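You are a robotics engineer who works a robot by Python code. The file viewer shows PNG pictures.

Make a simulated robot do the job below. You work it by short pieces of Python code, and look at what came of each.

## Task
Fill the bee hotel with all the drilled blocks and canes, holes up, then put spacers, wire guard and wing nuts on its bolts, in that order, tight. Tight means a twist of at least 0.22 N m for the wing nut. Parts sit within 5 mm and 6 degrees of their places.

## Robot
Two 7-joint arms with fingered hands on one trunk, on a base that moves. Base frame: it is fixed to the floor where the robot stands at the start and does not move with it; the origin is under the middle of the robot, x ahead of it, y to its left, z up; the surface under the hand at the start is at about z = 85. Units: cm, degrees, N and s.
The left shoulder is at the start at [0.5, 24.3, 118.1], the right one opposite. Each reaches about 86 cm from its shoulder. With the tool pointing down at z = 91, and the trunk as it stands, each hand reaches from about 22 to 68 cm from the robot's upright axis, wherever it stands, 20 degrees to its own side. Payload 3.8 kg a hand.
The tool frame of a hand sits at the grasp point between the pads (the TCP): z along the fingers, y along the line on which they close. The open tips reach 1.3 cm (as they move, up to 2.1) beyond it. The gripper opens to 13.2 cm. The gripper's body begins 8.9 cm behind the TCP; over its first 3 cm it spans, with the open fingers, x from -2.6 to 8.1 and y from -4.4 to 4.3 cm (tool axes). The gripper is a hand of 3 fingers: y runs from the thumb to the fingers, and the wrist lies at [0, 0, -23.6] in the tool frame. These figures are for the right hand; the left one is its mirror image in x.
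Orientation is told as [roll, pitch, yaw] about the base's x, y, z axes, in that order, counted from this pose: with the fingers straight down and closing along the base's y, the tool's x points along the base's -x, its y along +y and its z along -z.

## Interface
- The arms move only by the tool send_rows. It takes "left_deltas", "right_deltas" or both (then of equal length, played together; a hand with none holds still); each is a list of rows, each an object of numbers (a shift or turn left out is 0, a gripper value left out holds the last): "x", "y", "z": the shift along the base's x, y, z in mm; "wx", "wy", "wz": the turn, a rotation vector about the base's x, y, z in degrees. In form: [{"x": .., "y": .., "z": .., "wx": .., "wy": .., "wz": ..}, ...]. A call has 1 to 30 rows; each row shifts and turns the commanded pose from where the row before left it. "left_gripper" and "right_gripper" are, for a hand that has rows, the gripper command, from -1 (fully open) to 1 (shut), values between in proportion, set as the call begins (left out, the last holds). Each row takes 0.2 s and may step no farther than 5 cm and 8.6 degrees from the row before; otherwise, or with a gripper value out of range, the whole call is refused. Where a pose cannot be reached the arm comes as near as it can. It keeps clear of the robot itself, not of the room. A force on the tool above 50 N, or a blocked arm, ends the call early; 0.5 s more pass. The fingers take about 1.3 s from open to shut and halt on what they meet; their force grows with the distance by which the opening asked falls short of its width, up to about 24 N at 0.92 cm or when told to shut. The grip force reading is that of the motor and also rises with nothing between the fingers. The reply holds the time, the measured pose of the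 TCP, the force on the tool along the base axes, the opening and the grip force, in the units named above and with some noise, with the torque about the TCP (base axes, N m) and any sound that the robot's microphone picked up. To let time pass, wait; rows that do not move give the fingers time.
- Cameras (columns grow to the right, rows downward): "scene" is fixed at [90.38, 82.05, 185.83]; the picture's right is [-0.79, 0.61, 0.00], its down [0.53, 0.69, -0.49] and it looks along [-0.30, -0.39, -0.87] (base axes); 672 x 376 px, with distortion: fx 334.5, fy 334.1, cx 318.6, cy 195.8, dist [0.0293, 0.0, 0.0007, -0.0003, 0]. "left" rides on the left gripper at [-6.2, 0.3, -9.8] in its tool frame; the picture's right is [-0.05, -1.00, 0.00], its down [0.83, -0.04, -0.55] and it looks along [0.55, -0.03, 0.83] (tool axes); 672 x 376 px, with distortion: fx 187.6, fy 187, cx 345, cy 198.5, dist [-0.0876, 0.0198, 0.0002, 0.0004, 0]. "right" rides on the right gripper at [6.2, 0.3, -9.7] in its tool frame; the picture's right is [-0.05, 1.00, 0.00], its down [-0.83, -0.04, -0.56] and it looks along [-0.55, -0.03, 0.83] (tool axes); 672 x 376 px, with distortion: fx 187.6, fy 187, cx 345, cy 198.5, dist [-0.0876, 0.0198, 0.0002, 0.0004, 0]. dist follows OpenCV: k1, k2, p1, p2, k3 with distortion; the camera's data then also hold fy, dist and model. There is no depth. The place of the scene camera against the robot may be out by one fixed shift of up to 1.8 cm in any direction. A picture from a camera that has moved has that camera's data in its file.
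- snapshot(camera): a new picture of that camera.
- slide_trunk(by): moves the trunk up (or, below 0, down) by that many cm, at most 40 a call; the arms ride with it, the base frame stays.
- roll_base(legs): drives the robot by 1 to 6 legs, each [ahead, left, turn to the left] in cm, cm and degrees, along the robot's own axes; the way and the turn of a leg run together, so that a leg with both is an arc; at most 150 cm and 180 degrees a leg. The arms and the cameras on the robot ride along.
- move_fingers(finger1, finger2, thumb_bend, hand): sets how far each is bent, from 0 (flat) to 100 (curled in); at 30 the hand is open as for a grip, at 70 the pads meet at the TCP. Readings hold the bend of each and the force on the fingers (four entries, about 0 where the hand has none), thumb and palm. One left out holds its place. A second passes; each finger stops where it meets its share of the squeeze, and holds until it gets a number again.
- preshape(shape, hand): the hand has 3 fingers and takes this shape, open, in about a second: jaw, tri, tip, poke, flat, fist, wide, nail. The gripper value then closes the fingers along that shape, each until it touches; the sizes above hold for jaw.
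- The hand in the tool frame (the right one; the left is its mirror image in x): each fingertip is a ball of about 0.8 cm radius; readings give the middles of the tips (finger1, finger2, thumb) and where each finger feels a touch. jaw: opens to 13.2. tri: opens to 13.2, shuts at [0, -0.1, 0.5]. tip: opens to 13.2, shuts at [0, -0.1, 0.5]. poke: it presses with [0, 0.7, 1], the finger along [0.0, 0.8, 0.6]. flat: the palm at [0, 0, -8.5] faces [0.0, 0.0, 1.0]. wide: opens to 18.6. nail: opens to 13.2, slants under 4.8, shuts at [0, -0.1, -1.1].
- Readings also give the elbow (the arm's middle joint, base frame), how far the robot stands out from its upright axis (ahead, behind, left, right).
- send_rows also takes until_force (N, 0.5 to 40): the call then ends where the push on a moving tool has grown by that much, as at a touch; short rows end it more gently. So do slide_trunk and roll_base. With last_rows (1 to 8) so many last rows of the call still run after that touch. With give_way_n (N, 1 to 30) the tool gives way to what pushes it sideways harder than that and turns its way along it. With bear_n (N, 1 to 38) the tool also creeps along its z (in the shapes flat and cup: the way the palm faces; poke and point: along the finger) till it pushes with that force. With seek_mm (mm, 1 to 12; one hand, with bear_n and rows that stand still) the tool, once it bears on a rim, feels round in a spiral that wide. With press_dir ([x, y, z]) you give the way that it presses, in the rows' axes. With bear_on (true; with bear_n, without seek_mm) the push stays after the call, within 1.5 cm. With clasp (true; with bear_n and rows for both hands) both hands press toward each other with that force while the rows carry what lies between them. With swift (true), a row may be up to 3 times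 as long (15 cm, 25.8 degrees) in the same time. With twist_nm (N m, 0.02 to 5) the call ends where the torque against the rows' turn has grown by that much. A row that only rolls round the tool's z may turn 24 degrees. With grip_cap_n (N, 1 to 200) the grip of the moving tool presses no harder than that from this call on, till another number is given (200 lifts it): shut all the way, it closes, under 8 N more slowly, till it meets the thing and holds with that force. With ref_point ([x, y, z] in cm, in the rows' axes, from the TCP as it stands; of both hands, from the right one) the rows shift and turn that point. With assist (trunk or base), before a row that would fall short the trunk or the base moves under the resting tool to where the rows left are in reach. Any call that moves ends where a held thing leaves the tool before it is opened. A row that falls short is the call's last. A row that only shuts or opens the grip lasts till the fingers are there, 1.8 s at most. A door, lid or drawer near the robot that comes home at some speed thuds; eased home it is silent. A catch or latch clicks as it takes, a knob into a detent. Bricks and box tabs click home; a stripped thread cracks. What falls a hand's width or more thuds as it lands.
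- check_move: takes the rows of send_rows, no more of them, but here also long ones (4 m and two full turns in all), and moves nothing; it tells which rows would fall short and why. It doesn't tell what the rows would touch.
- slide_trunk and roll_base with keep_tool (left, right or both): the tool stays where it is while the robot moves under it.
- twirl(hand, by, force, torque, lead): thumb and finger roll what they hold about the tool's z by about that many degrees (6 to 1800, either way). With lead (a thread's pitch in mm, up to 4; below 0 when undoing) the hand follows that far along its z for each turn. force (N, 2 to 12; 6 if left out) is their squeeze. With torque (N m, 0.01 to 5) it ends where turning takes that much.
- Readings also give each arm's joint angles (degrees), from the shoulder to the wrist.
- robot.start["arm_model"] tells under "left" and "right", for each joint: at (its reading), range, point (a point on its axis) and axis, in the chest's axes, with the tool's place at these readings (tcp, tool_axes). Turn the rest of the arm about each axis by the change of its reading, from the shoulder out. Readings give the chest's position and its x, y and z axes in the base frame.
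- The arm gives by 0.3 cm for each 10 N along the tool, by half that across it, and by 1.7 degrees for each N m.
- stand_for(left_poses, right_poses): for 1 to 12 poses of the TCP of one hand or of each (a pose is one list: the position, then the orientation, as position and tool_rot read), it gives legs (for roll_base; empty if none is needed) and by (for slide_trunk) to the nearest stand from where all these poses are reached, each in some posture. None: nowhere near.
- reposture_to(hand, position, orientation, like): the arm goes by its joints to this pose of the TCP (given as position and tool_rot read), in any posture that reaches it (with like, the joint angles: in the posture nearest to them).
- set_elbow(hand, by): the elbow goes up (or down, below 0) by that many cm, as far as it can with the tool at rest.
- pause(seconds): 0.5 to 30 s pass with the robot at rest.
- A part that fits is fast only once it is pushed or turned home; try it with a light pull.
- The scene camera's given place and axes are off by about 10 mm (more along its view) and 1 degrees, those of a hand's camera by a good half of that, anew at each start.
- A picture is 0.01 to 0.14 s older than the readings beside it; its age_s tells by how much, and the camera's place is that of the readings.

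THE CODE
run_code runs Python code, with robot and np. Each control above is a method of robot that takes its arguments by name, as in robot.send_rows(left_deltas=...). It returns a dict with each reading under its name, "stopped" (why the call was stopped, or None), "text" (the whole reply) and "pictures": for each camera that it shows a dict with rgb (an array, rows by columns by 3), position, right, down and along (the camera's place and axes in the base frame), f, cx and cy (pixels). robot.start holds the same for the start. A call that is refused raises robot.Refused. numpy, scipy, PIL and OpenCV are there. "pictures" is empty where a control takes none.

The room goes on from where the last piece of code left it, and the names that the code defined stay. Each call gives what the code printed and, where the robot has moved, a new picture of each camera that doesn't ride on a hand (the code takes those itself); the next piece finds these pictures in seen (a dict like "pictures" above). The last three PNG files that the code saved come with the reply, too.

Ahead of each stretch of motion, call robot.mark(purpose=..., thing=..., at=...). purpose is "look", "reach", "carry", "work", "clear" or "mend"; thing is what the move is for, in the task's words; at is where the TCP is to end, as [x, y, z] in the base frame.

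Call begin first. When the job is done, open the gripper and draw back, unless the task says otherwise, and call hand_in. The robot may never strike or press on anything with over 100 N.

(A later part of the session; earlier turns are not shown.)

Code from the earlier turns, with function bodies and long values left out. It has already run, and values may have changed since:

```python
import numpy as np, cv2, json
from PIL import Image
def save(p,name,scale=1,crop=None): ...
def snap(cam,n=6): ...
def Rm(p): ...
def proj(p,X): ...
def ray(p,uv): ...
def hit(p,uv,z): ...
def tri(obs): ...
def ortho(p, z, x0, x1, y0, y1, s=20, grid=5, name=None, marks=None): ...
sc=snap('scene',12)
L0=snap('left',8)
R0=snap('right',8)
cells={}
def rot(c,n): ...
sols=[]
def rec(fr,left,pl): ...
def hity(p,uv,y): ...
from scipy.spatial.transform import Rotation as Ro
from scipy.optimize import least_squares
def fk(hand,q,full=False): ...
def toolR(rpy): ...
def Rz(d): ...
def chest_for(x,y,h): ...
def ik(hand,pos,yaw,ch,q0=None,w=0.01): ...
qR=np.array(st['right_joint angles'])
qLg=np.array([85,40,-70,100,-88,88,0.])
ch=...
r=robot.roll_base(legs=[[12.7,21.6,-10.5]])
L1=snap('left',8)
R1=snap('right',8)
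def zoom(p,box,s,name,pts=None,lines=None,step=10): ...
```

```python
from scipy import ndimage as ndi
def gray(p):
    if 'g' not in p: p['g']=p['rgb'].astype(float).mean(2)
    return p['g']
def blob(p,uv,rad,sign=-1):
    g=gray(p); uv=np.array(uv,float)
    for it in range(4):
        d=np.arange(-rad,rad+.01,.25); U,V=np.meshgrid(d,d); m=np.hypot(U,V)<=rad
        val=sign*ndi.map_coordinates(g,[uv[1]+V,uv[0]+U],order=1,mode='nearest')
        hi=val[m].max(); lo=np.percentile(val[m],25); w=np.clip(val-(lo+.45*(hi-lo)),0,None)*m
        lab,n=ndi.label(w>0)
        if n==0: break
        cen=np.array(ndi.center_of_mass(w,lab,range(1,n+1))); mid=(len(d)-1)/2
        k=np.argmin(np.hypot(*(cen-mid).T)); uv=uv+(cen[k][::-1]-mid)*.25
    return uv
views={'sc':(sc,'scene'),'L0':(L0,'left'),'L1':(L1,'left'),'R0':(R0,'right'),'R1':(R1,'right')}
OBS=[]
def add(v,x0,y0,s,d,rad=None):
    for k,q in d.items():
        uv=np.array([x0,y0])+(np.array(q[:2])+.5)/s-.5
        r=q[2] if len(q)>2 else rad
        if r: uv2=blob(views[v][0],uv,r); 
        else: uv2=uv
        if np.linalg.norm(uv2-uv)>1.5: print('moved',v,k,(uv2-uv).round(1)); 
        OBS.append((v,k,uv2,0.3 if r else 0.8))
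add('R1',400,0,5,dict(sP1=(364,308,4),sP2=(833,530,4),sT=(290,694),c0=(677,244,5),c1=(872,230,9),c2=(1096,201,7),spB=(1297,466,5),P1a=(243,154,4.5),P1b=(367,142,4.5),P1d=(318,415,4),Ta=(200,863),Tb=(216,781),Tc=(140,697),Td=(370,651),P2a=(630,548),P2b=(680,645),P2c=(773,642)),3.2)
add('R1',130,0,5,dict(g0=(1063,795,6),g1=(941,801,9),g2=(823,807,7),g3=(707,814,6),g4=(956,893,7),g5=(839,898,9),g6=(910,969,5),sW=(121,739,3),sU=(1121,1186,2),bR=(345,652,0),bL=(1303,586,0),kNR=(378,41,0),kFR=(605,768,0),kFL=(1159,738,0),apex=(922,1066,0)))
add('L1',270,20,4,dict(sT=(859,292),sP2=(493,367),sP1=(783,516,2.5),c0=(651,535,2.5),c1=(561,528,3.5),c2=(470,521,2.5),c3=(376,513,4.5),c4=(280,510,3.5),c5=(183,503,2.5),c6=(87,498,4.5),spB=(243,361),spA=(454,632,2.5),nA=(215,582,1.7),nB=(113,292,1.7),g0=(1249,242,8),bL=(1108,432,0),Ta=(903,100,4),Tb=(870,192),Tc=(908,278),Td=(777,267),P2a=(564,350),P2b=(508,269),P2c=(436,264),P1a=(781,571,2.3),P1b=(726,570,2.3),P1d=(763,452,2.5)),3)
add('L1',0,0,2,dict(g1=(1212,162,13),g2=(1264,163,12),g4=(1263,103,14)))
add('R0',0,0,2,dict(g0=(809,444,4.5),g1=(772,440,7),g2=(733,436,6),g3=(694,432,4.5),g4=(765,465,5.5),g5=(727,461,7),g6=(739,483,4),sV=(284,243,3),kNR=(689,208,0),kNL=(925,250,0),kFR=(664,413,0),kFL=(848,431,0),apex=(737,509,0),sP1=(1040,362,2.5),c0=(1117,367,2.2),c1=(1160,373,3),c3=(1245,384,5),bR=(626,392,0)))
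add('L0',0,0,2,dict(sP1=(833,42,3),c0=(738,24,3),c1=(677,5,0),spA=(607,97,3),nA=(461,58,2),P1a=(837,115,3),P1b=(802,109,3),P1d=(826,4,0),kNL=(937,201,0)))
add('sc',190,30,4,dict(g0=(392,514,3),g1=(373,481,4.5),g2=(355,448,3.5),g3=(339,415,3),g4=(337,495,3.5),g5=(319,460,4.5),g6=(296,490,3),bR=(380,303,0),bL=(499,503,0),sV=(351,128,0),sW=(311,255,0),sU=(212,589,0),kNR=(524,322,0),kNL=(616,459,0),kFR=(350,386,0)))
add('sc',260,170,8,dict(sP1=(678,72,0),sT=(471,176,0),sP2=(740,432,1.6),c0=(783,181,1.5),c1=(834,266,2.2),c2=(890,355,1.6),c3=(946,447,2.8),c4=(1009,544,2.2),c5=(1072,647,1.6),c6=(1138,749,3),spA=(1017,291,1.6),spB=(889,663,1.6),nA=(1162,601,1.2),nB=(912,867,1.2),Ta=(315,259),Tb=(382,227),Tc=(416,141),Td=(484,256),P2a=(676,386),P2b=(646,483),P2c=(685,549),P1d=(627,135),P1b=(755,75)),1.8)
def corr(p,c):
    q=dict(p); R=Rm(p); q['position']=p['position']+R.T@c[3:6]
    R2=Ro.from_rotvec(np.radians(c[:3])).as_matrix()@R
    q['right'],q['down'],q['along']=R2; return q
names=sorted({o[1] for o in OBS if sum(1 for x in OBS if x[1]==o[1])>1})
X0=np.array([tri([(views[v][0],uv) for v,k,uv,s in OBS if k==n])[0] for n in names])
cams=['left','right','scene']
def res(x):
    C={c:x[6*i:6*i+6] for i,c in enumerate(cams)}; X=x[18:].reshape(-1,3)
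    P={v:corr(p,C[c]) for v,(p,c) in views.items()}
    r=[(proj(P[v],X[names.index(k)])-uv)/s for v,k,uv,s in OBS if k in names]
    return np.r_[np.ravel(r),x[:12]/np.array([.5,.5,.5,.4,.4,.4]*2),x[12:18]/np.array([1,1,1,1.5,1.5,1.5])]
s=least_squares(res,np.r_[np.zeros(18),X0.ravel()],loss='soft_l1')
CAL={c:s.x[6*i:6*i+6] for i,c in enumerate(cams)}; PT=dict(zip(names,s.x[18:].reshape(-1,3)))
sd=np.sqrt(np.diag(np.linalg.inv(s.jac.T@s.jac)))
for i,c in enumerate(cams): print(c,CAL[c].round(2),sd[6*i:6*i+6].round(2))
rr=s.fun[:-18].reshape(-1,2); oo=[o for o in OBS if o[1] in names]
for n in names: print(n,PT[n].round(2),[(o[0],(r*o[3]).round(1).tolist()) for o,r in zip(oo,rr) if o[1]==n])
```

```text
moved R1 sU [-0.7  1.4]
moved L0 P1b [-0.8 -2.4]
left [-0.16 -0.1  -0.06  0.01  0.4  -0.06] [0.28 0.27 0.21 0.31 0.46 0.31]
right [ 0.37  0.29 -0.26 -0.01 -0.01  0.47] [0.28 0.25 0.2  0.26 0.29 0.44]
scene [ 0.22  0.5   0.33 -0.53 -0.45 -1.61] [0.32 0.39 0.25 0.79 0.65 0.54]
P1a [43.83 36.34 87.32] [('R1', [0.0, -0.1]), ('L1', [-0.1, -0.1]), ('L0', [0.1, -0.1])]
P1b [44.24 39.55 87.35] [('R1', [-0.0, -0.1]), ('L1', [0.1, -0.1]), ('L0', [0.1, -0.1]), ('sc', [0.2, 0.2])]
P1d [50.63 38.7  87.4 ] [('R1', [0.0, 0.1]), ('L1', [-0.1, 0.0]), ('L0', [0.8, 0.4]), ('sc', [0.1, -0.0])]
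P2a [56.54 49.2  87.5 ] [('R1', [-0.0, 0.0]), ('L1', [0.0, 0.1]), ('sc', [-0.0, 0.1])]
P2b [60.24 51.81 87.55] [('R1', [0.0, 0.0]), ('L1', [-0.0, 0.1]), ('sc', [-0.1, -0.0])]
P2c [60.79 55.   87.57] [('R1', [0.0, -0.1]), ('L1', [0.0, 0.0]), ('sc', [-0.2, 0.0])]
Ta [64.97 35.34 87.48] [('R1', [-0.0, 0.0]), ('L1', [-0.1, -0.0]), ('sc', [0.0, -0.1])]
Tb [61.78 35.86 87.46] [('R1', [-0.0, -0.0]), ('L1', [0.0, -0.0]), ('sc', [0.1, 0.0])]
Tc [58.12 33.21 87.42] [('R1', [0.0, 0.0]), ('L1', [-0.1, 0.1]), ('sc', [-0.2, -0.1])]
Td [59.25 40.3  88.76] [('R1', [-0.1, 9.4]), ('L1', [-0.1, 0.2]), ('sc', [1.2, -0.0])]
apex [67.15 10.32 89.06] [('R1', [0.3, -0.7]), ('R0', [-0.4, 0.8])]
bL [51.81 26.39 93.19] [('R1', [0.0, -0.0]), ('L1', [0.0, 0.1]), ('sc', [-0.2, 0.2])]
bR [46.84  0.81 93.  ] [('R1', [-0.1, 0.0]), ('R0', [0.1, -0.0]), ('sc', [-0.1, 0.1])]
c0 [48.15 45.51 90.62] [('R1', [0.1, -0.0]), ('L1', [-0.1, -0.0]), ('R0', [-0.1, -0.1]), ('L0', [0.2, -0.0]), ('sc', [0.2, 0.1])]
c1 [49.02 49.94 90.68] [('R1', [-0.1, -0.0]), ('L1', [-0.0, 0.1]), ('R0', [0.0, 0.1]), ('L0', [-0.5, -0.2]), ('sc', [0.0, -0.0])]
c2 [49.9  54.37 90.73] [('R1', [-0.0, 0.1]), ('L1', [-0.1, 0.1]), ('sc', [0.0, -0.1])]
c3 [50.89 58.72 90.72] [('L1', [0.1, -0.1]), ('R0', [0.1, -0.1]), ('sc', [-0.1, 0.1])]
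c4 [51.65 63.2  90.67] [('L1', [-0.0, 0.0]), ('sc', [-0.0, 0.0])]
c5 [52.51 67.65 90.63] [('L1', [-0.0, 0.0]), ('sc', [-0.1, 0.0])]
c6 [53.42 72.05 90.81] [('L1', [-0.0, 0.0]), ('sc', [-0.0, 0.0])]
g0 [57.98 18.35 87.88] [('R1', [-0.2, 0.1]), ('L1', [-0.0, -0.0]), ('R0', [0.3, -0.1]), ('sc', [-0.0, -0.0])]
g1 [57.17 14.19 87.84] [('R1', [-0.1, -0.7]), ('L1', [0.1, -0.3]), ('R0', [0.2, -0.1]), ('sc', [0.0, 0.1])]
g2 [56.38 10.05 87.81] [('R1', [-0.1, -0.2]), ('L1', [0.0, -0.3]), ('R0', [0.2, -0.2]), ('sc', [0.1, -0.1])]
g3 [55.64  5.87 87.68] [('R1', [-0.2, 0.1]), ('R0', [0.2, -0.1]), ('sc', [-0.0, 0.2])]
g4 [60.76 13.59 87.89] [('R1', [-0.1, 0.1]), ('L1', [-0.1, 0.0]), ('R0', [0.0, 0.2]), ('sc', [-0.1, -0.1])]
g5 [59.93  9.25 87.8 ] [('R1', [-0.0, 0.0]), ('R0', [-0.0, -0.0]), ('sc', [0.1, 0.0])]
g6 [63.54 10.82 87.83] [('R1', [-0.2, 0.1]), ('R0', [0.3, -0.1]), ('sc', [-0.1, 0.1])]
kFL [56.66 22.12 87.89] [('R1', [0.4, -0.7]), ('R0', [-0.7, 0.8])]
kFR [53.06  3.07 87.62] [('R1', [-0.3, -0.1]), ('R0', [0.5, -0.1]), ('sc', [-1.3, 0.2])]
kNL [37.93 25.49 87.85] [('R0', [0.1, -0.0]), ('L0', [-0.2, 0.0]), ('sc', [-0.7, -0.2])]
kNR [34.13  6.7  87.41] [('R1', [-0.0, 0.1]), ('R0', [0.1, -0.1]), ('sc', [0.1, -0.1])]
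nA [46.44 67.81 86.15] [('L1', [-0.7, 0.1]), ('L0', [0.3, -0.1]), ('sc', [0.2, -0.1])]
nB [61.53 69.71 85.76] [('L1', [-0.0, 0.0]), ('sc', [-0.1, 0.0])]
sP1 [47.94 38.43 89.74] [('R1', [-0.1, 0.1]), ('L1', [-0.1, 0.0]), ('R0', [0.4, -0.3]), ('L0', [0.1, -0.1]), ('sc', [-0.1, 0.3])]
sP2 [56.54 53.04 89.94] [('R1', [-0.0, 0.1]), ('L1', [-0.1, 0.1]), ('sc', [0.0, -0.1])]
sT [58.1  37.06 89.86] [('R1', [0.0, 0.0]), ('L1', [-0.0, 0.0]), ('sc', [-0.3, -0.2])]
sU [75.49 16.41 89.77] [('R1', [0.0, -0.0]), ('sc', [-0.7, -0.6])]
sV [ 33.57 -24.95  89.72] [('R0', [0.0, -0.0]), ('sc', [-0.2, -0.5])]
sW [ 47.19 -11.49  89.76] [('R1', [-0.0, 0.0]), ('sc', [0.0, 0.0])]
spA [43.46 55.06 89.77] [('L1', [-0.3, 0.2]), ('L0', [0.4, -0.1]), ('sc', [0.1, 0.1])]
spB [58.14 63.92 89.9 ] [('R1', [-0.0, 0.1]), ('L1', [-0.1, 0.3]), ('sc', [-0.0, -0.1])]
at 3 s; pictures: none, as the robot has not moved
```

```python
CUR=dict(r)
def upd(r):
    global CUR
    CUR=dict(r); return r
def pose(h): return np.array(CUR[h+'_position'],float), np.array(CUR[h+'_tool_rot'],float)
def chk(h,way):
    p,o=pose(h); yaw=o[2]; rows=[]
    for w in way:
        d=(np.array(w[:3])-p)*10; rows.append(dict(x=d[0],y=d[1],z=d[2],wz=w[3]-yaw)); p=np.array(w[:3],float); yaw=w[3]
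    r=robot.check_move(**{h+'_deltas':rows}); print(r['text'].split('\n')[0][:600]); return r
TH=-10.9
def AB(a,b,th=TH): 
    c,s_=np.cos(np.radians(th)),np.sin(np.radians(th)); return np.array([a*c-b*s_,a*s_+b*c])
HC=(PT['kFL']+PT['kFR']+PT['kNL']+PT['kNR'])[:2]/4; print(HC)
def cellxy(a,b,pitch=3.15): return HC+AB((a-2.5)*pitch,(b-2.5)*pitch)
sol=sols[0]
for k,(o,n) in sol.items(): print(k,cellxy(*o).round(1),n)
for ps in [-11,-56,-101,-146,-191,34,79]:
    print(ps); t=cellxy(0,2)
    chk('right',[[33.6,-25,98,ps],[33.6,-25,89.4,ps],[33.6,-25,98,ps],[t[0],t[1],98,ps+90],[t[0],t[1],90.2,ps+90]])
```

```text
[45.44618402 14.3457186 ]
W [39.9 10.6] 3
V [37.4 14.3] 1
P2 [41.7 19.9] 1
T [45.5  6.3] 1
F [47.9 18.7] 0
P1 [52.3  8.2] 3
U [54.1 17.5] 2
-11
right hand would fall short: row 4, 5 (row 4: joint 4, 6 at its end (1 is at the shoulder); short by 26.4 cm and 60.0 degrees; another posture of the arm reaches the last pose; with assist the robot looks for a place from which the rows are in reach)
-56
right hand would fall short: row 4, 5 (row 4: joint 4, 6 at its end (1 is at the shoulder); short by 26.4 cm and 60.0 degrees; another posture of the arm reaches the last pose; with assist the robot looks for a place from which the rows are in reach)
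-101
right hand would fall short: row 4, 5 (row 4: joint 4, 6 at its end (1 is at the shoulder); short by 26.4 cm and 60.0 degrees; another posture of the arm reaches the last pose; with assist the robot looks for a place from which the rows are in reach)
-146
right hand would fall short: row 4, 5 (row 4: joint 4, 6 at its end (1 is at the shoulder); short by 26.4 cm and 60.0 degrees; another posture of the arm reaches the last pose; with assist the robot looks for a place from which the rows are in reach)
-191
right hand would fall short: row 4, 5 (row 4: joint 4 at its end (1 is at the shoulder); short by 27.0 cm and 61.0 degrees; another posture of the arm reaches the last pose; with assist the robot looks for a place from which the rows are in reach)
34
right hand would fall short: row 4, 5 (row 4: joint 1, 2 at its end (1 is at the shoulder); short by 13.7 cm and 32.0 degrees; another posture of the arm reaches the last pose; with assist the robot looks for a place from which the rows are in reach)
79
right hand would fall short: row 4, 5 (row 4: joint 4, 6 at its end (1 is at the shoulder); short by 26.4 cm and 60.0 degrees; another posture of the arm reaches the last pose; with assist the robot looks for a place from which the rows are in reach)
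at 3 s; pictures: scene
```

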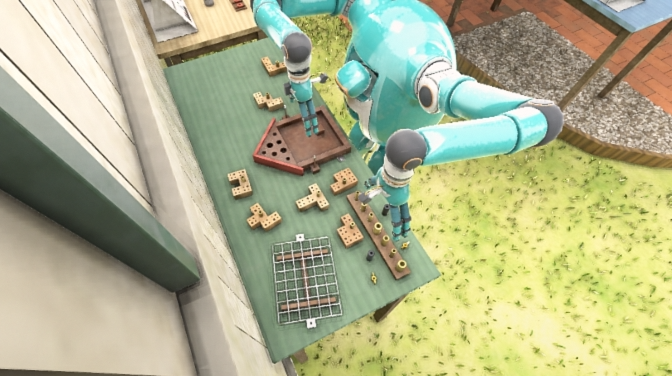

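```python
for ps in [-11,-56,-101,-146,-191,34,79]:
    print(ps); t=cellxy(0,2)
    chk('right',[[46,-10,102,(ps-11)/2],[33.6,-25,98,ps],[33.6,-25,89.4,ps],[33.6,-25,96,ps],[43,-12,100,ps+30],[44,2,100,ps+60],[t[0],t[1],96,ps+90],[t[0],t[1],90.2,ps+90]])
```

```text
-11
right hand would fall short: row 7, 8 (row 7: the arm would meet the robot's body; short by 2.3 cm and 5.0 degrees; another posture of the arm reaches the last pose; with assist the robot looks for a place from which the rows are in reach)
-56
right hand would fall short: row 7, 8 (row 7: the arm would meet the robot's body; short by 1.1 cm and 2.0 degrees; another posture of the arm reaches the last pose; with assist the robot looks for a place from which the rows are in reach)
-101
right hand would fall short: row 7, 8 (row 7: the arm would meet the robot's body; short by 6.5 cm and 14.0 degrees; another posture of the arm reaches the last pose; with assist the robot looks for a place from which the rows are in reach)
-146
right hand would fall short: row 7, 8 (row 7: the arm would meet the robot's body; short by 3.3 cm and 7.0 degrees; another posture of the arm reaches the last pose; with assist the robot looks for a place from which the rows are in reach)
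-191
right hand would fall short: row 7, 8 (row 7: the arm would meet the robot's body; short by 2.4 cm and 5.0 degrees; another posture of the arm reaches the last pose; with assist the robot looks for a place from which the rows are in reach)
34
right hand would fall short: row 7 (row 7: the arm would meet the robot's body; short by 0.6 cm and 1.0 degrees; another posture of the arm reaches the last pose; with assist the robot looks for a place from which the rows are in reach)
79
every row is in reach
at 3 s; pictures: scene
```

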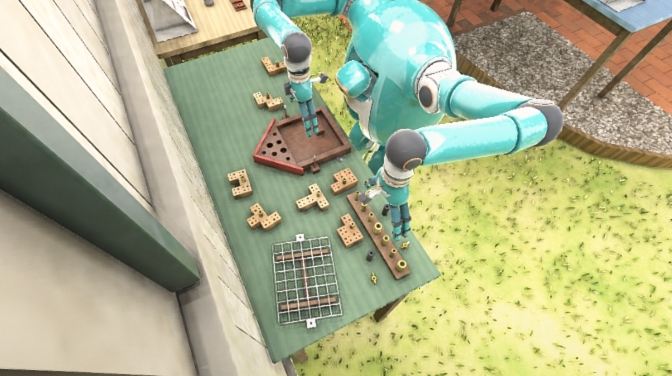

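```python
from scipy.interpolate import CubicSpline, PchipInterpolator
YAW={'left':pose('left')[1][2],'right':pose('right')[1][2]}
def uyaw(h):
    y=pose(h)[1][2]; return y+360*np.round((YAW[h]-y)/360)
def plan(h,way,v=3.5,w=8.0,n=None,tilt=(0,0),ease=True):
    p,o=pose(h); y0=uyaw(h)
    W=np.array([[*p,y0]]+[list(x) for x in way],float)
    seg=np.maximum(np.maximum(np.linalg.norm(np.diff(W[:,:3],axis=0),axis=1)/v,np.abs(np.diff(W[:,3]))/w),1e-3)
    T=np.r_[0,np.cumsum(seg)]
    f=PchipInterpolator(T,W) if len(W)>2 else (lambda t:W[0]+np.outer(np.atleast_1d(t)/T[-1],W[1]-W[0]))
    N=n or max(1,int(np.ceil(T[-1])))
    R0_=toolR(o); Rt0=R0_@toolR([0,0,y0]).T; e0=Ro.from_matrix(Rt0).as_rotvec(); e1=np.radians([tilt[0],tilt[1],0])
    while True:
        if ease and N>=4:
            sp=np.minimum(1,np.minimum(np.arange(N)+1,N-np.arange(N))/2.5); u=np.r_[0,np.cumsum(sp)]/sp.sum()
        else: u=np.linspace(0,1,N+1)
        Q=f(u*T[-1]); rows=[]; Rp=R0_; ok=True
        for i in range(1,N+1):
            R=Ro.from_rotvec(e0*(1-u[i])+e1*u[i]).as_matrix()@toolR([0,0,Q[i,3]])
            rv=np.degrees(Ro.from_matrix(R@Rp.T).as_rotvec()); Rp=R; d=(Q[i,:3]-Q[i-1,:3])*10
            if np.linalg.norm(d)>min(49,v*13) or np.linalg.norm(rv)>8.5: ok=False
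            rows.append(dict(x=float(d[0]),y=float(d[1]),z=float(d[2]),wx=float(rv[0]),wy=float(rv[1]),wz=float(rv[2])))
        if ok: return rows
        N+=1
def brief(r,h):
    print(h,'t',r['clock'],'stop:',r['stopped'],'pos',r[h+'_position'],'rot',r[h+'_tool_rot'],'F',r[h+'_force'],'M',r[h+'_moment'],'w',r[h+'_width'],'gf',r[h+'_gripper_force'],'q',r[h+'_joint angles'])
    known=('clock','left_','right_','trunk travel','robot x','stands out','chest ')
    for l in r['text'].split('\n'):
        if not l.startswith(known): print('   >>',l)
def gv(width): return float(np.clip(1-width/6.6,-1,1))
def go(h,way,grip=None,v=3.5,w=8.0,n=None,check=True,tilt=(0,0),quiet=False,**kw):
    rows=plan(h,way,v,w,n,tilt)
    if check and len(rows)<=30:
        c=robot.check_move(**{h+'_deltas':rows})
        if 'every row is in reach' not in c['text']:
            print('NOT MOVED:',c['text'][:500]); raise RuntimeError('reach')
    for i in range(0,len(rows),30):
        a={h+'_deltas':rows[i:i+30]}
        if grip is not None: a[h+'_gripper']=grip
        r=upd(robot.send_rows(**a,**kw))
        if r['stopped']: break
    YAW[h]=way[-1][3]
    if not quiet or r['stopped']: brief(r,h)
    return r
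def look(h,name,n=6):
    p=snap(h,n); p['tcp'],p['rot']=pose(h); p['tips']=np.array(CUR[h+'_fingertips']); views[name]=(p,h); return p
robot.mark(purpose='reach',thing='V-shaped drilled block',at=[33.6,-25,89.4])
r=upd(robot.preshape(shape='tip',hand='right')); brief(r,'right'); print(r['right_fingertips'],r['right_bend'])
go('right',[[46,-10,102,35],[33.8,-24.6,95,79]],grip=gv(4))
print(CUR['right_fingertips'],CUR['right_bend'])
R2=look('right','R2'); save(R2,'r.png',2)
```

```text
right t 3.8 stop: None pos [51.91, 20.42, 109.07] rot [0.1, 0.0, -10.7] F [-0.3, -0.5, 0.0] M [0.01, 0.01, 0.01] w 13.2 gf 0.0 q [106.4, 25.6, -63.7, 92.1, 101.7, -99.8, 0.9]
[[1.23, 7.35, 0.51], [-1.22, 7.37, 0.44], [-0.08, -7.52, 0.46]] [30.0, 30.0, 30.0]
right t 7.4 stop: None pos [33.63, -24.61, 95.06] rot [-0.1, -0.1, 78.9] F [-0.4, 0.6, -0.1] M [0.02, -0.05, -0.01] w 3.86 gf 0.1 q [50.1, 115.1, -57.1, 133.3, 99.2, -65.6, -144.2]
   >> right joints allow a turn about the tool's z of: [310.0, -20.0]
[[1.2, 2.73, 0.64], [-1.22, 2.74, 0.63], [0.0, -2.84, 0.37]] [58.0, 58.0, 58.0]
at 8 s; pictures: scene, r.png
```

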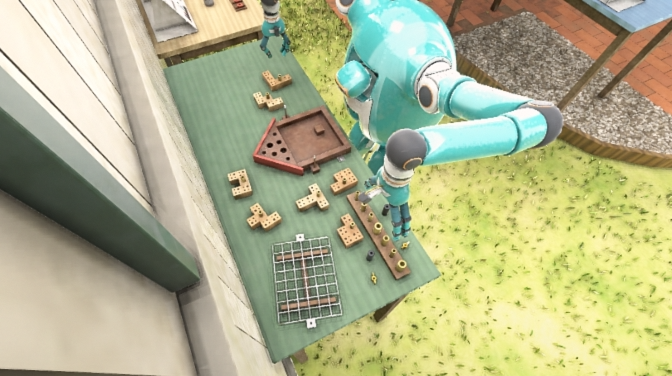

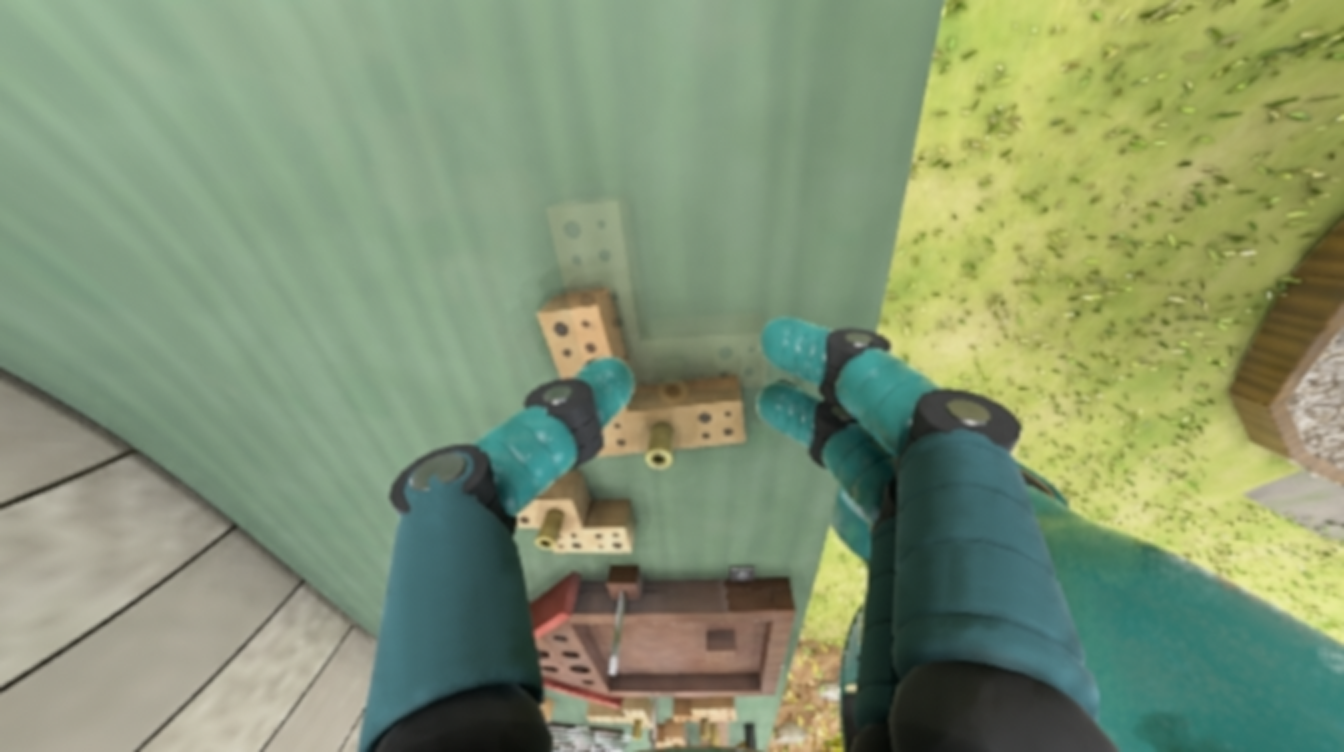

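```python
R2=look('right','R2'); sc2=snap('scene',10)
d=np.abs(sc2['rgb'].astype(int)-sc['rgb'].astype(int)).clip(0,255).astype(np.uint8)
save(np.hstack([sc['rgb'][30:350,190:450],sc2['rgb'][30:350,190:450],d[30:350,190:450]]),'a.png',2)
zoom(R2,(230,120,450,376),5,'b.png')
ortho(corr(R2,CAL['right']),87.4,25,55,-32,-2,30,name='c.png');
```

```text
at 8 s; pictures: a.png, b.png, c.png
```

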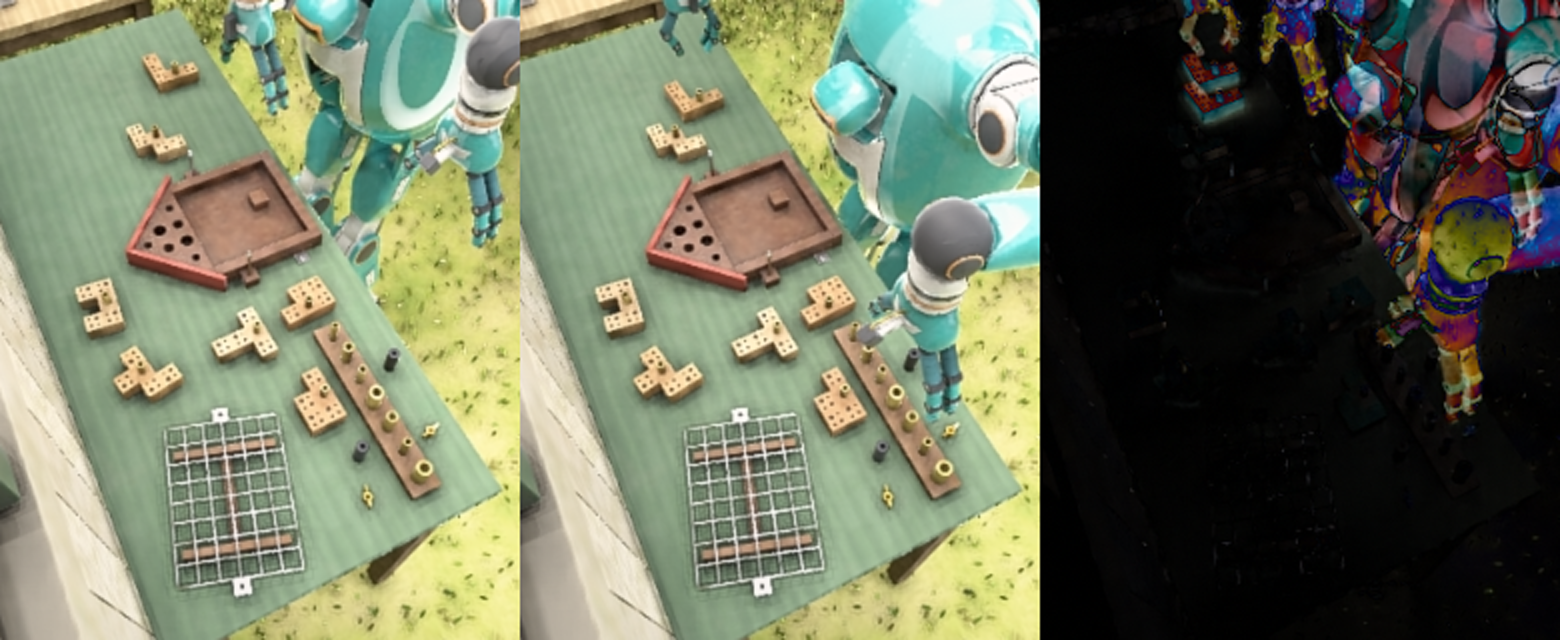

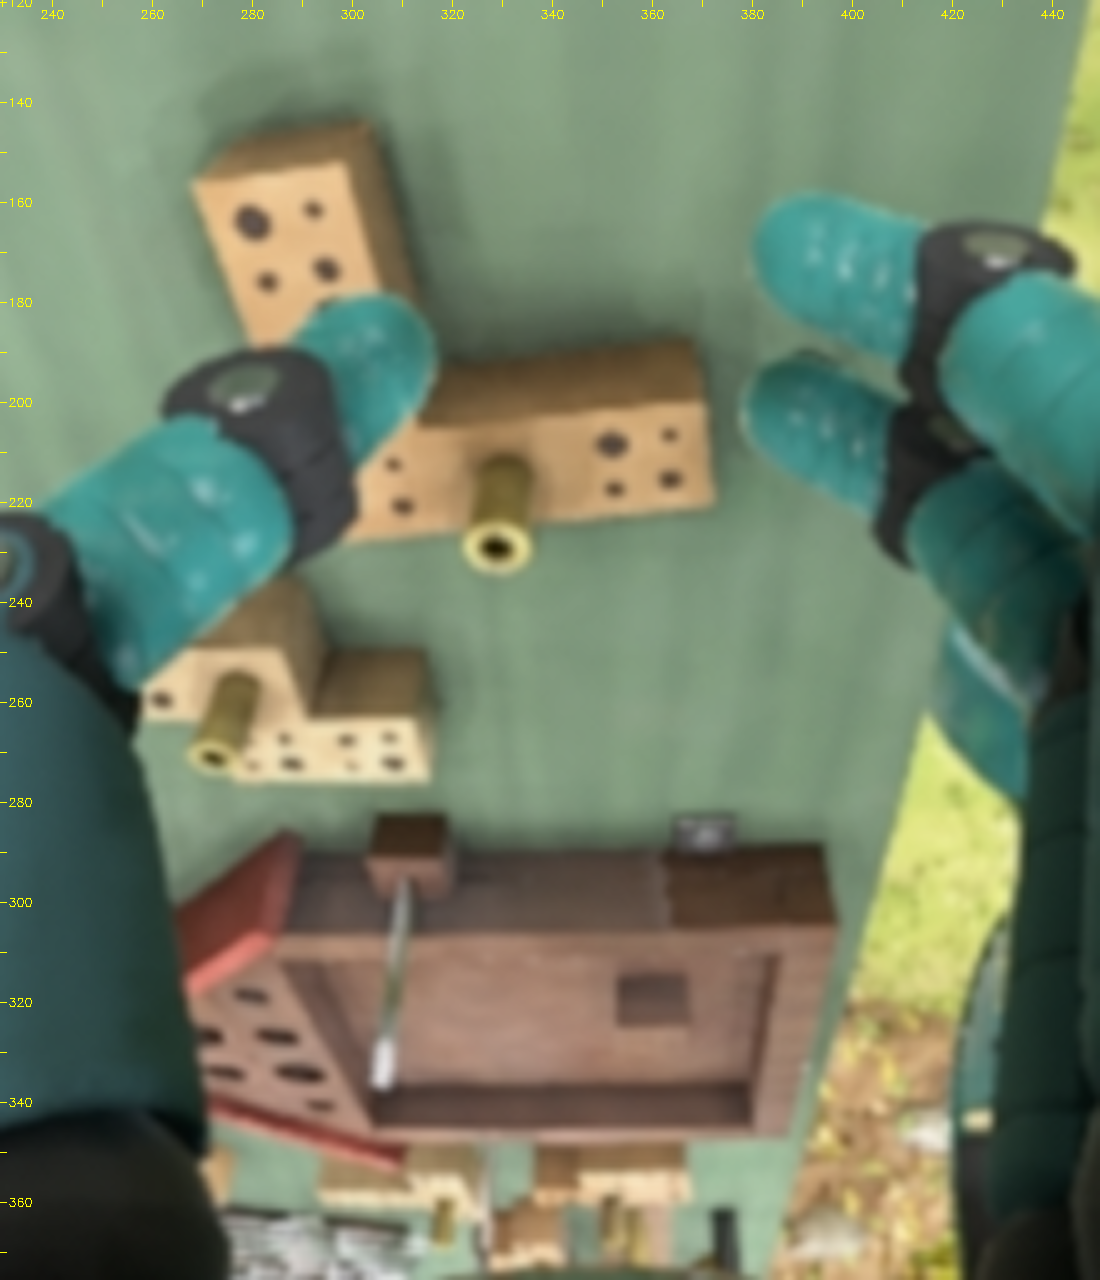

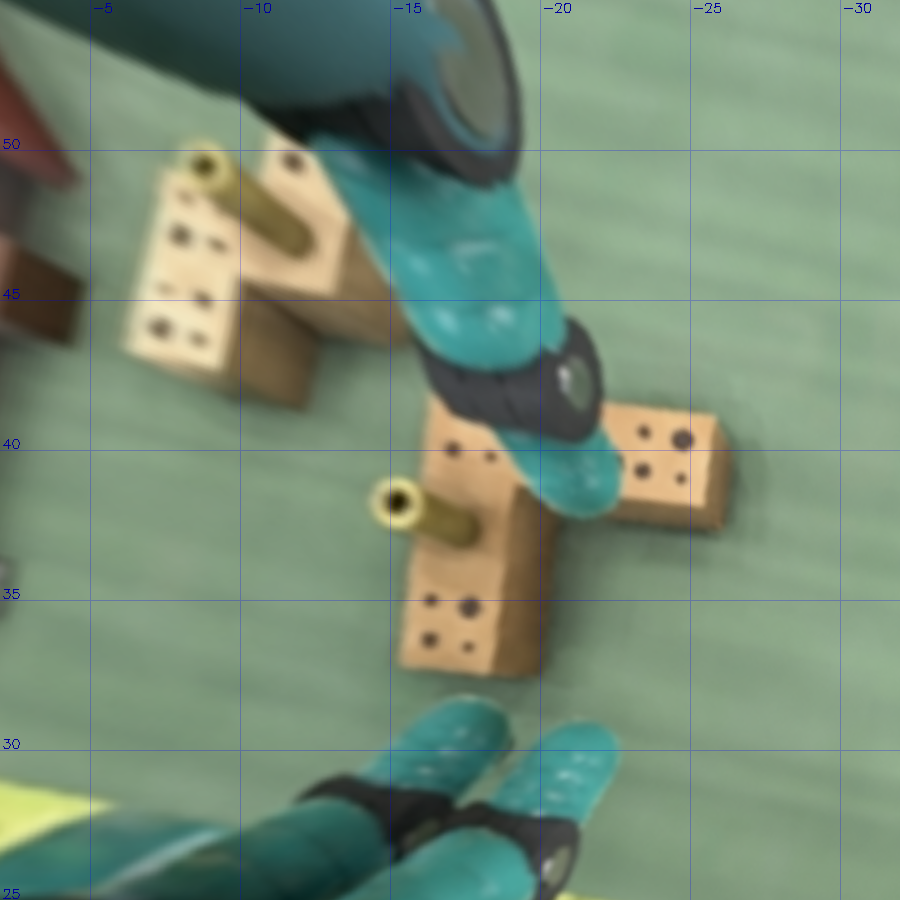

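```python
def mk_block(k):
    cs=cells[k]; E=[]; Hh=[]
    for a,b in cs:
        for n in [(1,0),(-1,0),(0,1),(0,-1)]:
            if (a+n[0],b+n[1]) not in cs:
                for t in (-.3,-.1,.1,.3): E.append((a,b,n[0],n[1],t))
        if (a,b)!=(0,0):
            for s1 in (-1,1):
                for s2 in (-1,1): Hh.append((a,b,s1,s2))
    return np.array(E,float),np.array(Hh,float)
BM={k:mk_block(k) for k in cells}
G=dict(pitch=np.array([3.15]),inset=np.array([.08]),hoff=np.array([.68]),zb=np.array([87.42]),stubh=np.array([2.4]),
       hot=np.array([45.45,14.35,-10.9]),inn=np.array([9.6]),wall=np.array([1.9,2.2]),zr=np.array([87.8]),tipr=np.array([.82]),
       fix=np.array([1.5,87.8]),
       left=CAL['left'].copy(),right=CAL['right'].copy(),scene=CAL['scene'].copy())
for k,q in dict(V0=(33.57,-24.95,-10),V=(37.4,-17.5,-6),W=(47.19,-11.49,-13),U=(75.3,16.5,-15),F=(77.7,32.0,-1.5),T=(58.1,37.06,-8),P1=(47.94,38.43,-7.5),P2=(56.54,53.04,-10.5)).items(): G['b'+k]=np.array(q,float)
def bpose(g,key):
    q=g[key]
    if len(q)==3: return np.array([q[0],q[1],g['zb'][0]]),Rz(q[2])
    return np.array([q[0],q[1],q[3]]),Ro.from_rotvec(np.radians([q[4],q[5],0])).as_matrix()@Rz(q[2])
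def kind(key): return key[1:3] if key[1]=='P' else key[1]
def b_edges(g,key):
    E=BM[kind(key)][0]; p=g['pitch'][0]; n=E[:,2:4]; tg=np.stack([-n[:,1],n[:,0]],1)
    L=E[:,:2]*p+n*(p/2-g['inset'][0])+tg*E[:,4:5]*p; o,R=bpose(g,key); z=np.zeros((len(E),1))
    return o+np.hstack([L,z])@R.T, np.hstack([tg,z])@R.T, np.hstack([n,z])@R.T
def b_holes(g,key):
    Hh=BM[kind(key)][1]; L=Hh[:,:2]*g['pitch'][0]+Hh[:,2:]*g['hoff'][0]; o,R=bpose(g,key)
    return o+np.vstack([np.hstack([L,np.zeros((len(L),1))]),[0,0,g['stubh'][0]]])@R.T
def h2w(g,L):
    L=np.asarray(L,float); return L@Rz(g['hot'][2]).T+np.array([g['hot'][0],g['hot'][1],0])
def h_edges(g,key=None):
    I=g['inn'][0]; z=g['zr'][0]; P=[];Tg=[];N=[]; ts=np.linspace(-.9,.9,16)
    def ad(c,n,ts,z):
        n=np.array(n,float); tg=np.array([-n[1],n[0]])
        for t in ts: P.append([*(np.array(c)+tg*t),z]); Tg.append([*tg,0]); N.append([*n,0])
    for n in [(1,0),(-1,0),(0,1),(0,-1)]: ad(np.array(n)*I,-np.array(n),ts*9.5,z)
    ad((-I-g['wall'][1],0),(-1,0),ts*11,z)
    ad((-1.5,I+g['wall'][0]),(0,1),ts*9,z); ad((-1.5,-I-g['wall'][0]),(0,-1),ts*9,z)
    c=np.array([-1.5,-.5])*g['pitch'][0]
    for n in [(1,0),(-1,0),(0,1),(0,-1)]: ad(c+np.array(n)*g['fix'][0],n,np.linspace(-1,1,4),g['fix'][1])
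    R=Rz(g['hot'][2]); return h2w(g,P),np.array(Tg)@R.T,np.array(N)@R.T
def cam(v,g=None):
    g=g or G; p,c=views[v]; q=corr(p,g[c])
    if 'v'+v in g: q=corr(q,g['v'+v])
    return q
def samp(im,uv): return np.stack([ndi.map_coordinates(im[...,c],[uv[...,1],uv[...,0]],order=1,mode='nearest') for c in range(im.shape[2])],-1)
def fimg(v):
    p=views[v][0]
    if 'fl' not in p:
        im=p['rgb'].astype(float); p['fl']=im
        R_,G_,B_=im[...,0],im[...,1],im[...,2]
        p['teal']=ndi.binary_dilation(ndi.binary_opening((B_>R_+14)|((im.max(2)<85)&(B_>=R_-2)),iterations=2),iterations=3)
    return p['fl']
def find_edges(v,uv,nrm,R=3,mode='block',minc=8,usemask=True):
    im=fimg(v); d=np.arange(-R-1.5,R+1.51,.25); Q=uv[:,None]+nrm[:,None]*d[None,:,None]; pr=samp(im,Q)
    gr=ndi.gaussian_filter1d(pr,2.0,axis=1,order=1)*4
    if mode=='block': s=-(gr[...,0]*.7+gr[...,1]*.3)
    elif mode=='dark': s=gr.mean(-1)
    elif mode=='bright': s=-gr.mean(-1)
    elif mode=='tip': s=gr[...,0]-gr[...,2]
    else: s=np.linalg.norm(gr,axis=-1)/1.5
    sw=s*np.exp(-.5*(d/R/1.2)**2); sw[:,np.abs(d)>R]=-1e9; pk=np.zeros_like(s,bool); pk[:,1:-1]=(s[:,1:-1]>=s[:,:-2])&(s[:,1:-1]>s[:,2:]); sw[~pk]=-1e9
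    i=np.clip(sw.argmax(1),1,len(d)-2); r=np.arange(len(uv)); a,b,c=s[r,i-1],s[r,i],s[r,i+1]
    off=d[i]+.25*np.clip(.5*(a-c)/(a-2*b+c-1e-9),-1,1); m=uv+nrm*off[:,None]
    ok=(sw[r,i]>minc*.5)&(b>minc)&inside(v,uv,usemask)
    return m,ok
def inside(v,uv,usemask=True):
    fimg(v); ok=(uv[:,0]>4)&(uv[:,0]<667)&(uv[:,1]>4)&(uv[:,1]<371)
    ii=np.clip(np.nan_to_num(np.round(uv)).astype(int),0,[671,375])
    return ok&~views[v][0]['teal'][ii[:,1],ii[:,0]] if usemask else ok
def front(p,X):
    c=(X-p['position'])@Rm(p).T; return (c[:,2]>0)&(np.hypot(c[:,0],c[:,1])<3*c[:,2])
def edge_term(v,fn,key,R=3,mode='block',minc=8,sig=.6,usemask=True,sel=None):
    p=cam(v); X,Tg,N=fn(G,key); uv=proj(p,X); t=proj(p,X+.05*Tg)-uv; t/=np.linalg.norm(t,axis=1,keepdims=True)
    n=np.stack([-t[:,1],t[:,0]],1); n*=np.sign(((proj(p,X+.05*N)-uv)*n).sum(1))[:,None]
    m,ok=find_edges(v,uv,n,R,mode,minc,usemask); ok&=front(p,X)
    if sel is not None: ok&=sel
    return dict(v=v,fn=lambda g:fn(g,key)[0][ok],m=m[ok],n=n[ok],sig=sig,key=key,bias=(mode=='block'),ok=ok)
def hole_term(v,key,sig=.3,tol=1.6):
    p=cam(v); X=b_holes(G,key); uv=proj(p,X); ok=inside(v,uv)&front(p,X); m=uv.copy(); g_=gray(views[v][0])
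    for i in np.where(ok)[0]:
        sc_=min(np.linalg.norm(proj(p,X[i]+d)-uv[i]) for d in ([1,0,0],[0,1,0],[.7,.7,0],[.7,-.7,0]))
        rad=max(1.6,sc_*.55); m[i]=blob(views[v][0],uv[i],rad)
        ring=m[i]+rad*np.stack([np.cos(np.arange(8)*np.pi/4),np.sin(np.arange(8)*np.pi/4)],1)
        rv=ndi.map_coordinates(g_,[ring[:,1],ring[:,0]],order=1); cv_=ndi.map_coordinates(g_,[[m[i,1]],[m[i,0]]],order=1)[0]
        if np.linalg.norm(m[i]-uv[i])>tol or rv.min()-cv_<12: ok[i]=False
    return dict(v=v,fn=lambda g:b_holes(g,key)[ok],m=m[ok],n=None,sig=sig,key=key)
def pt_term(v,key,uv,sig=.3): return dict(v=v,fn=lambda g:g[key][None,:3],m=np.array([uv]),n=None,sig=sig,key=key)
PRI={'left':(np.zeros(6),np.array([.5,.5,.5,.4,.4,.4])),'right':(np.zeros(6),np.array([.5,.5,.5,.4,.4,.4])),'scene':(np.zeros(6),np.array([1,1,1,1.5,1.5,1.5]))}
def tres(t,g,C):
    d=proj(C[t['v']],t['fn'](g))-t['m']
    if t['n'] is None: return d.ravel()/t['sig']
    e=(d*t['n']).sum(1)
    if t.get('bias'): e=e+g['eb'][cams.index(views[t['v']][1])]
    return e/t['sig']
G['eb']=np.zeros(3); PRI['eb']=(np.zeros(3),np.full(3,.15))
def solve(terms,keys,pri={},verbose=False):
    terms=[t for t in terms if len(t['m'])]; keys=list(keys); ix=np.cumsum([0]+[len(G[k]) for k in keys]); vs={t['v'] for t in terms}
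    pr={**PRI,**pri}; x0=np.concatenate([G[k] for k in keys])
    def un(x):
        g=dict(G)
        for i,k in enumerate(keys): g[k]=x[ix[i]:ix[i+1]]
        return g
    def f(x):
        g=un(x); C={v:cam(v,g) for v in vs}; r=np.concatenate([tres(t,g,C) for t in terms])
        r=np.sign(r)*np.sqrt(np.log1p((r/1.5)**2))*1.5
        return np.concatenate([r,(x-x0)*.02]+[(g[k]-pr[k][0])/pr[k][1] for k in keys if k in pr])
    s=least_squares(f,x0,max_nfev=25,x_scale='jac'); G.update({k:v.copy() for k,v in un(s.x).items()})
    sd=np.sqrt(np.diag(np.linalg.inv(s.jac.T@s.jac)))
    if verbose:
        for i,k in enumerate(keys): print(k,G[k].round(2),'+-',sd[ix[i]:ix[i+1]].round(2))
    return s
def report(terms):
    C={t['v']:cam(t['v']) for t in terms}; out={}
    for t in terms:
        if len(t['m']): out.setdefault((t['v'],t['key'] if t['key'][0]!='p' else 'pts','e' if t['n'] is not None else 'p'),[]).extend(tres(t,G,C)*t['sig'])
    print('; '.join('%s/%s/%s n%d %.2f'%(*k,len(e),np.median(np.abs(e))) for k,e in out.items()))
views['sc2']=(sc2,'scene')
VB={'sc':['bV0','bW','bU','bF','bT','bP1','bP2'],'sc2':['bV'],'R0':['bV0','bW'],'R1':['bW','bU','bF','bT','bP1','bP2'],'R2':['bV','bW'],'L0':['bP1'],'L1':['bT','bP1','bP2']}
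for R_ in (4,2.5):
    terms=[edge_term(v,b_edges,k,R_) for v,ks in VB.items() for k in ks]
    solve(terms,[k for k in G if k[0]=='b']+['pitch','inset','zb'],verbose=R_<3)
report(terms)
def show(v,keys,box,s,name,hot=False,extra=[]):
    p=cam(v); pts=[]
    for k in keys: pts+=list(proj(p,b_edges(G,k)[0]))+list(proj(p,b_holes(G,k)))
    if hot: pts+=list(proj(p,h_edges(G)[0]))
    if len(extra): pts+=list(proj(p,np.array(extra)))
    return zoom(views[v][0],box,s,name,[q for q in pts if abs(q).max()<2000])
show('R2',['bV','bW'],(230,120,450,376),5,'a.png',True); show('R1',VB['R1'],(130,0,600,260),3,'b.png',True);
```

```text
bV0 [ 33.59 -24.91 -11.37] +- [0.03 0.03 0.36]
bV [ 37.44 -17.32  -6.62] +- [0.03 0.02 0.26]
bW [ 47.13 -11.74 -10.99] +- [0.02 0.02 0.31]
bU [ 75.5   16.55 -17.05] +- [0.03 0.03 0.52]
bF [77.88 31.72 -0.59] +- [0.03 0.02 0.4 ]
bT [58.13 37.04 -9.34] +- [0.01 0.02 0.23]
bP1 [47.94 38.44 -7.36] +- [0.02 0.01 0.24]
bP2 [56.57 53.12 -9.51] +- [0.01 0.02 0.28]
pitch [3.21] +- [0.01]
inset [0.01] +- [0.01]
zb [87.31] +- [0.01]
sc/bV0/e n45 0.42; sc/bW/e n46 0.38; sc/bU/e n48 0.09; sc/bF/e n48 0.16; sc/bT/e n48 0.06; sc/bP1/e n40 0.14; sc/bP2/e n40 0.15; sc2/bV/e n47 0.46; R0/bV0/e n46 0.38; R0/bW/e n34 0.51; R1/bW/e n46 0.66; R1/bU/e n47 0.23; R1/bF/e n47 0.20; R1/bT/e n45 0.20; R1/bP1/e n39 0.14; R1/bP2/e n40 0.37; R2/bV/e n36 0.25; R2/bW/e n28 0.25; L0/bP1/e n30 0.13; L1/bT/e n48 0.14; L1/bP1/e n40 0.09; L1/bP2/e n40 0.23
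at 8 s; pictures: a.png, b.png
```

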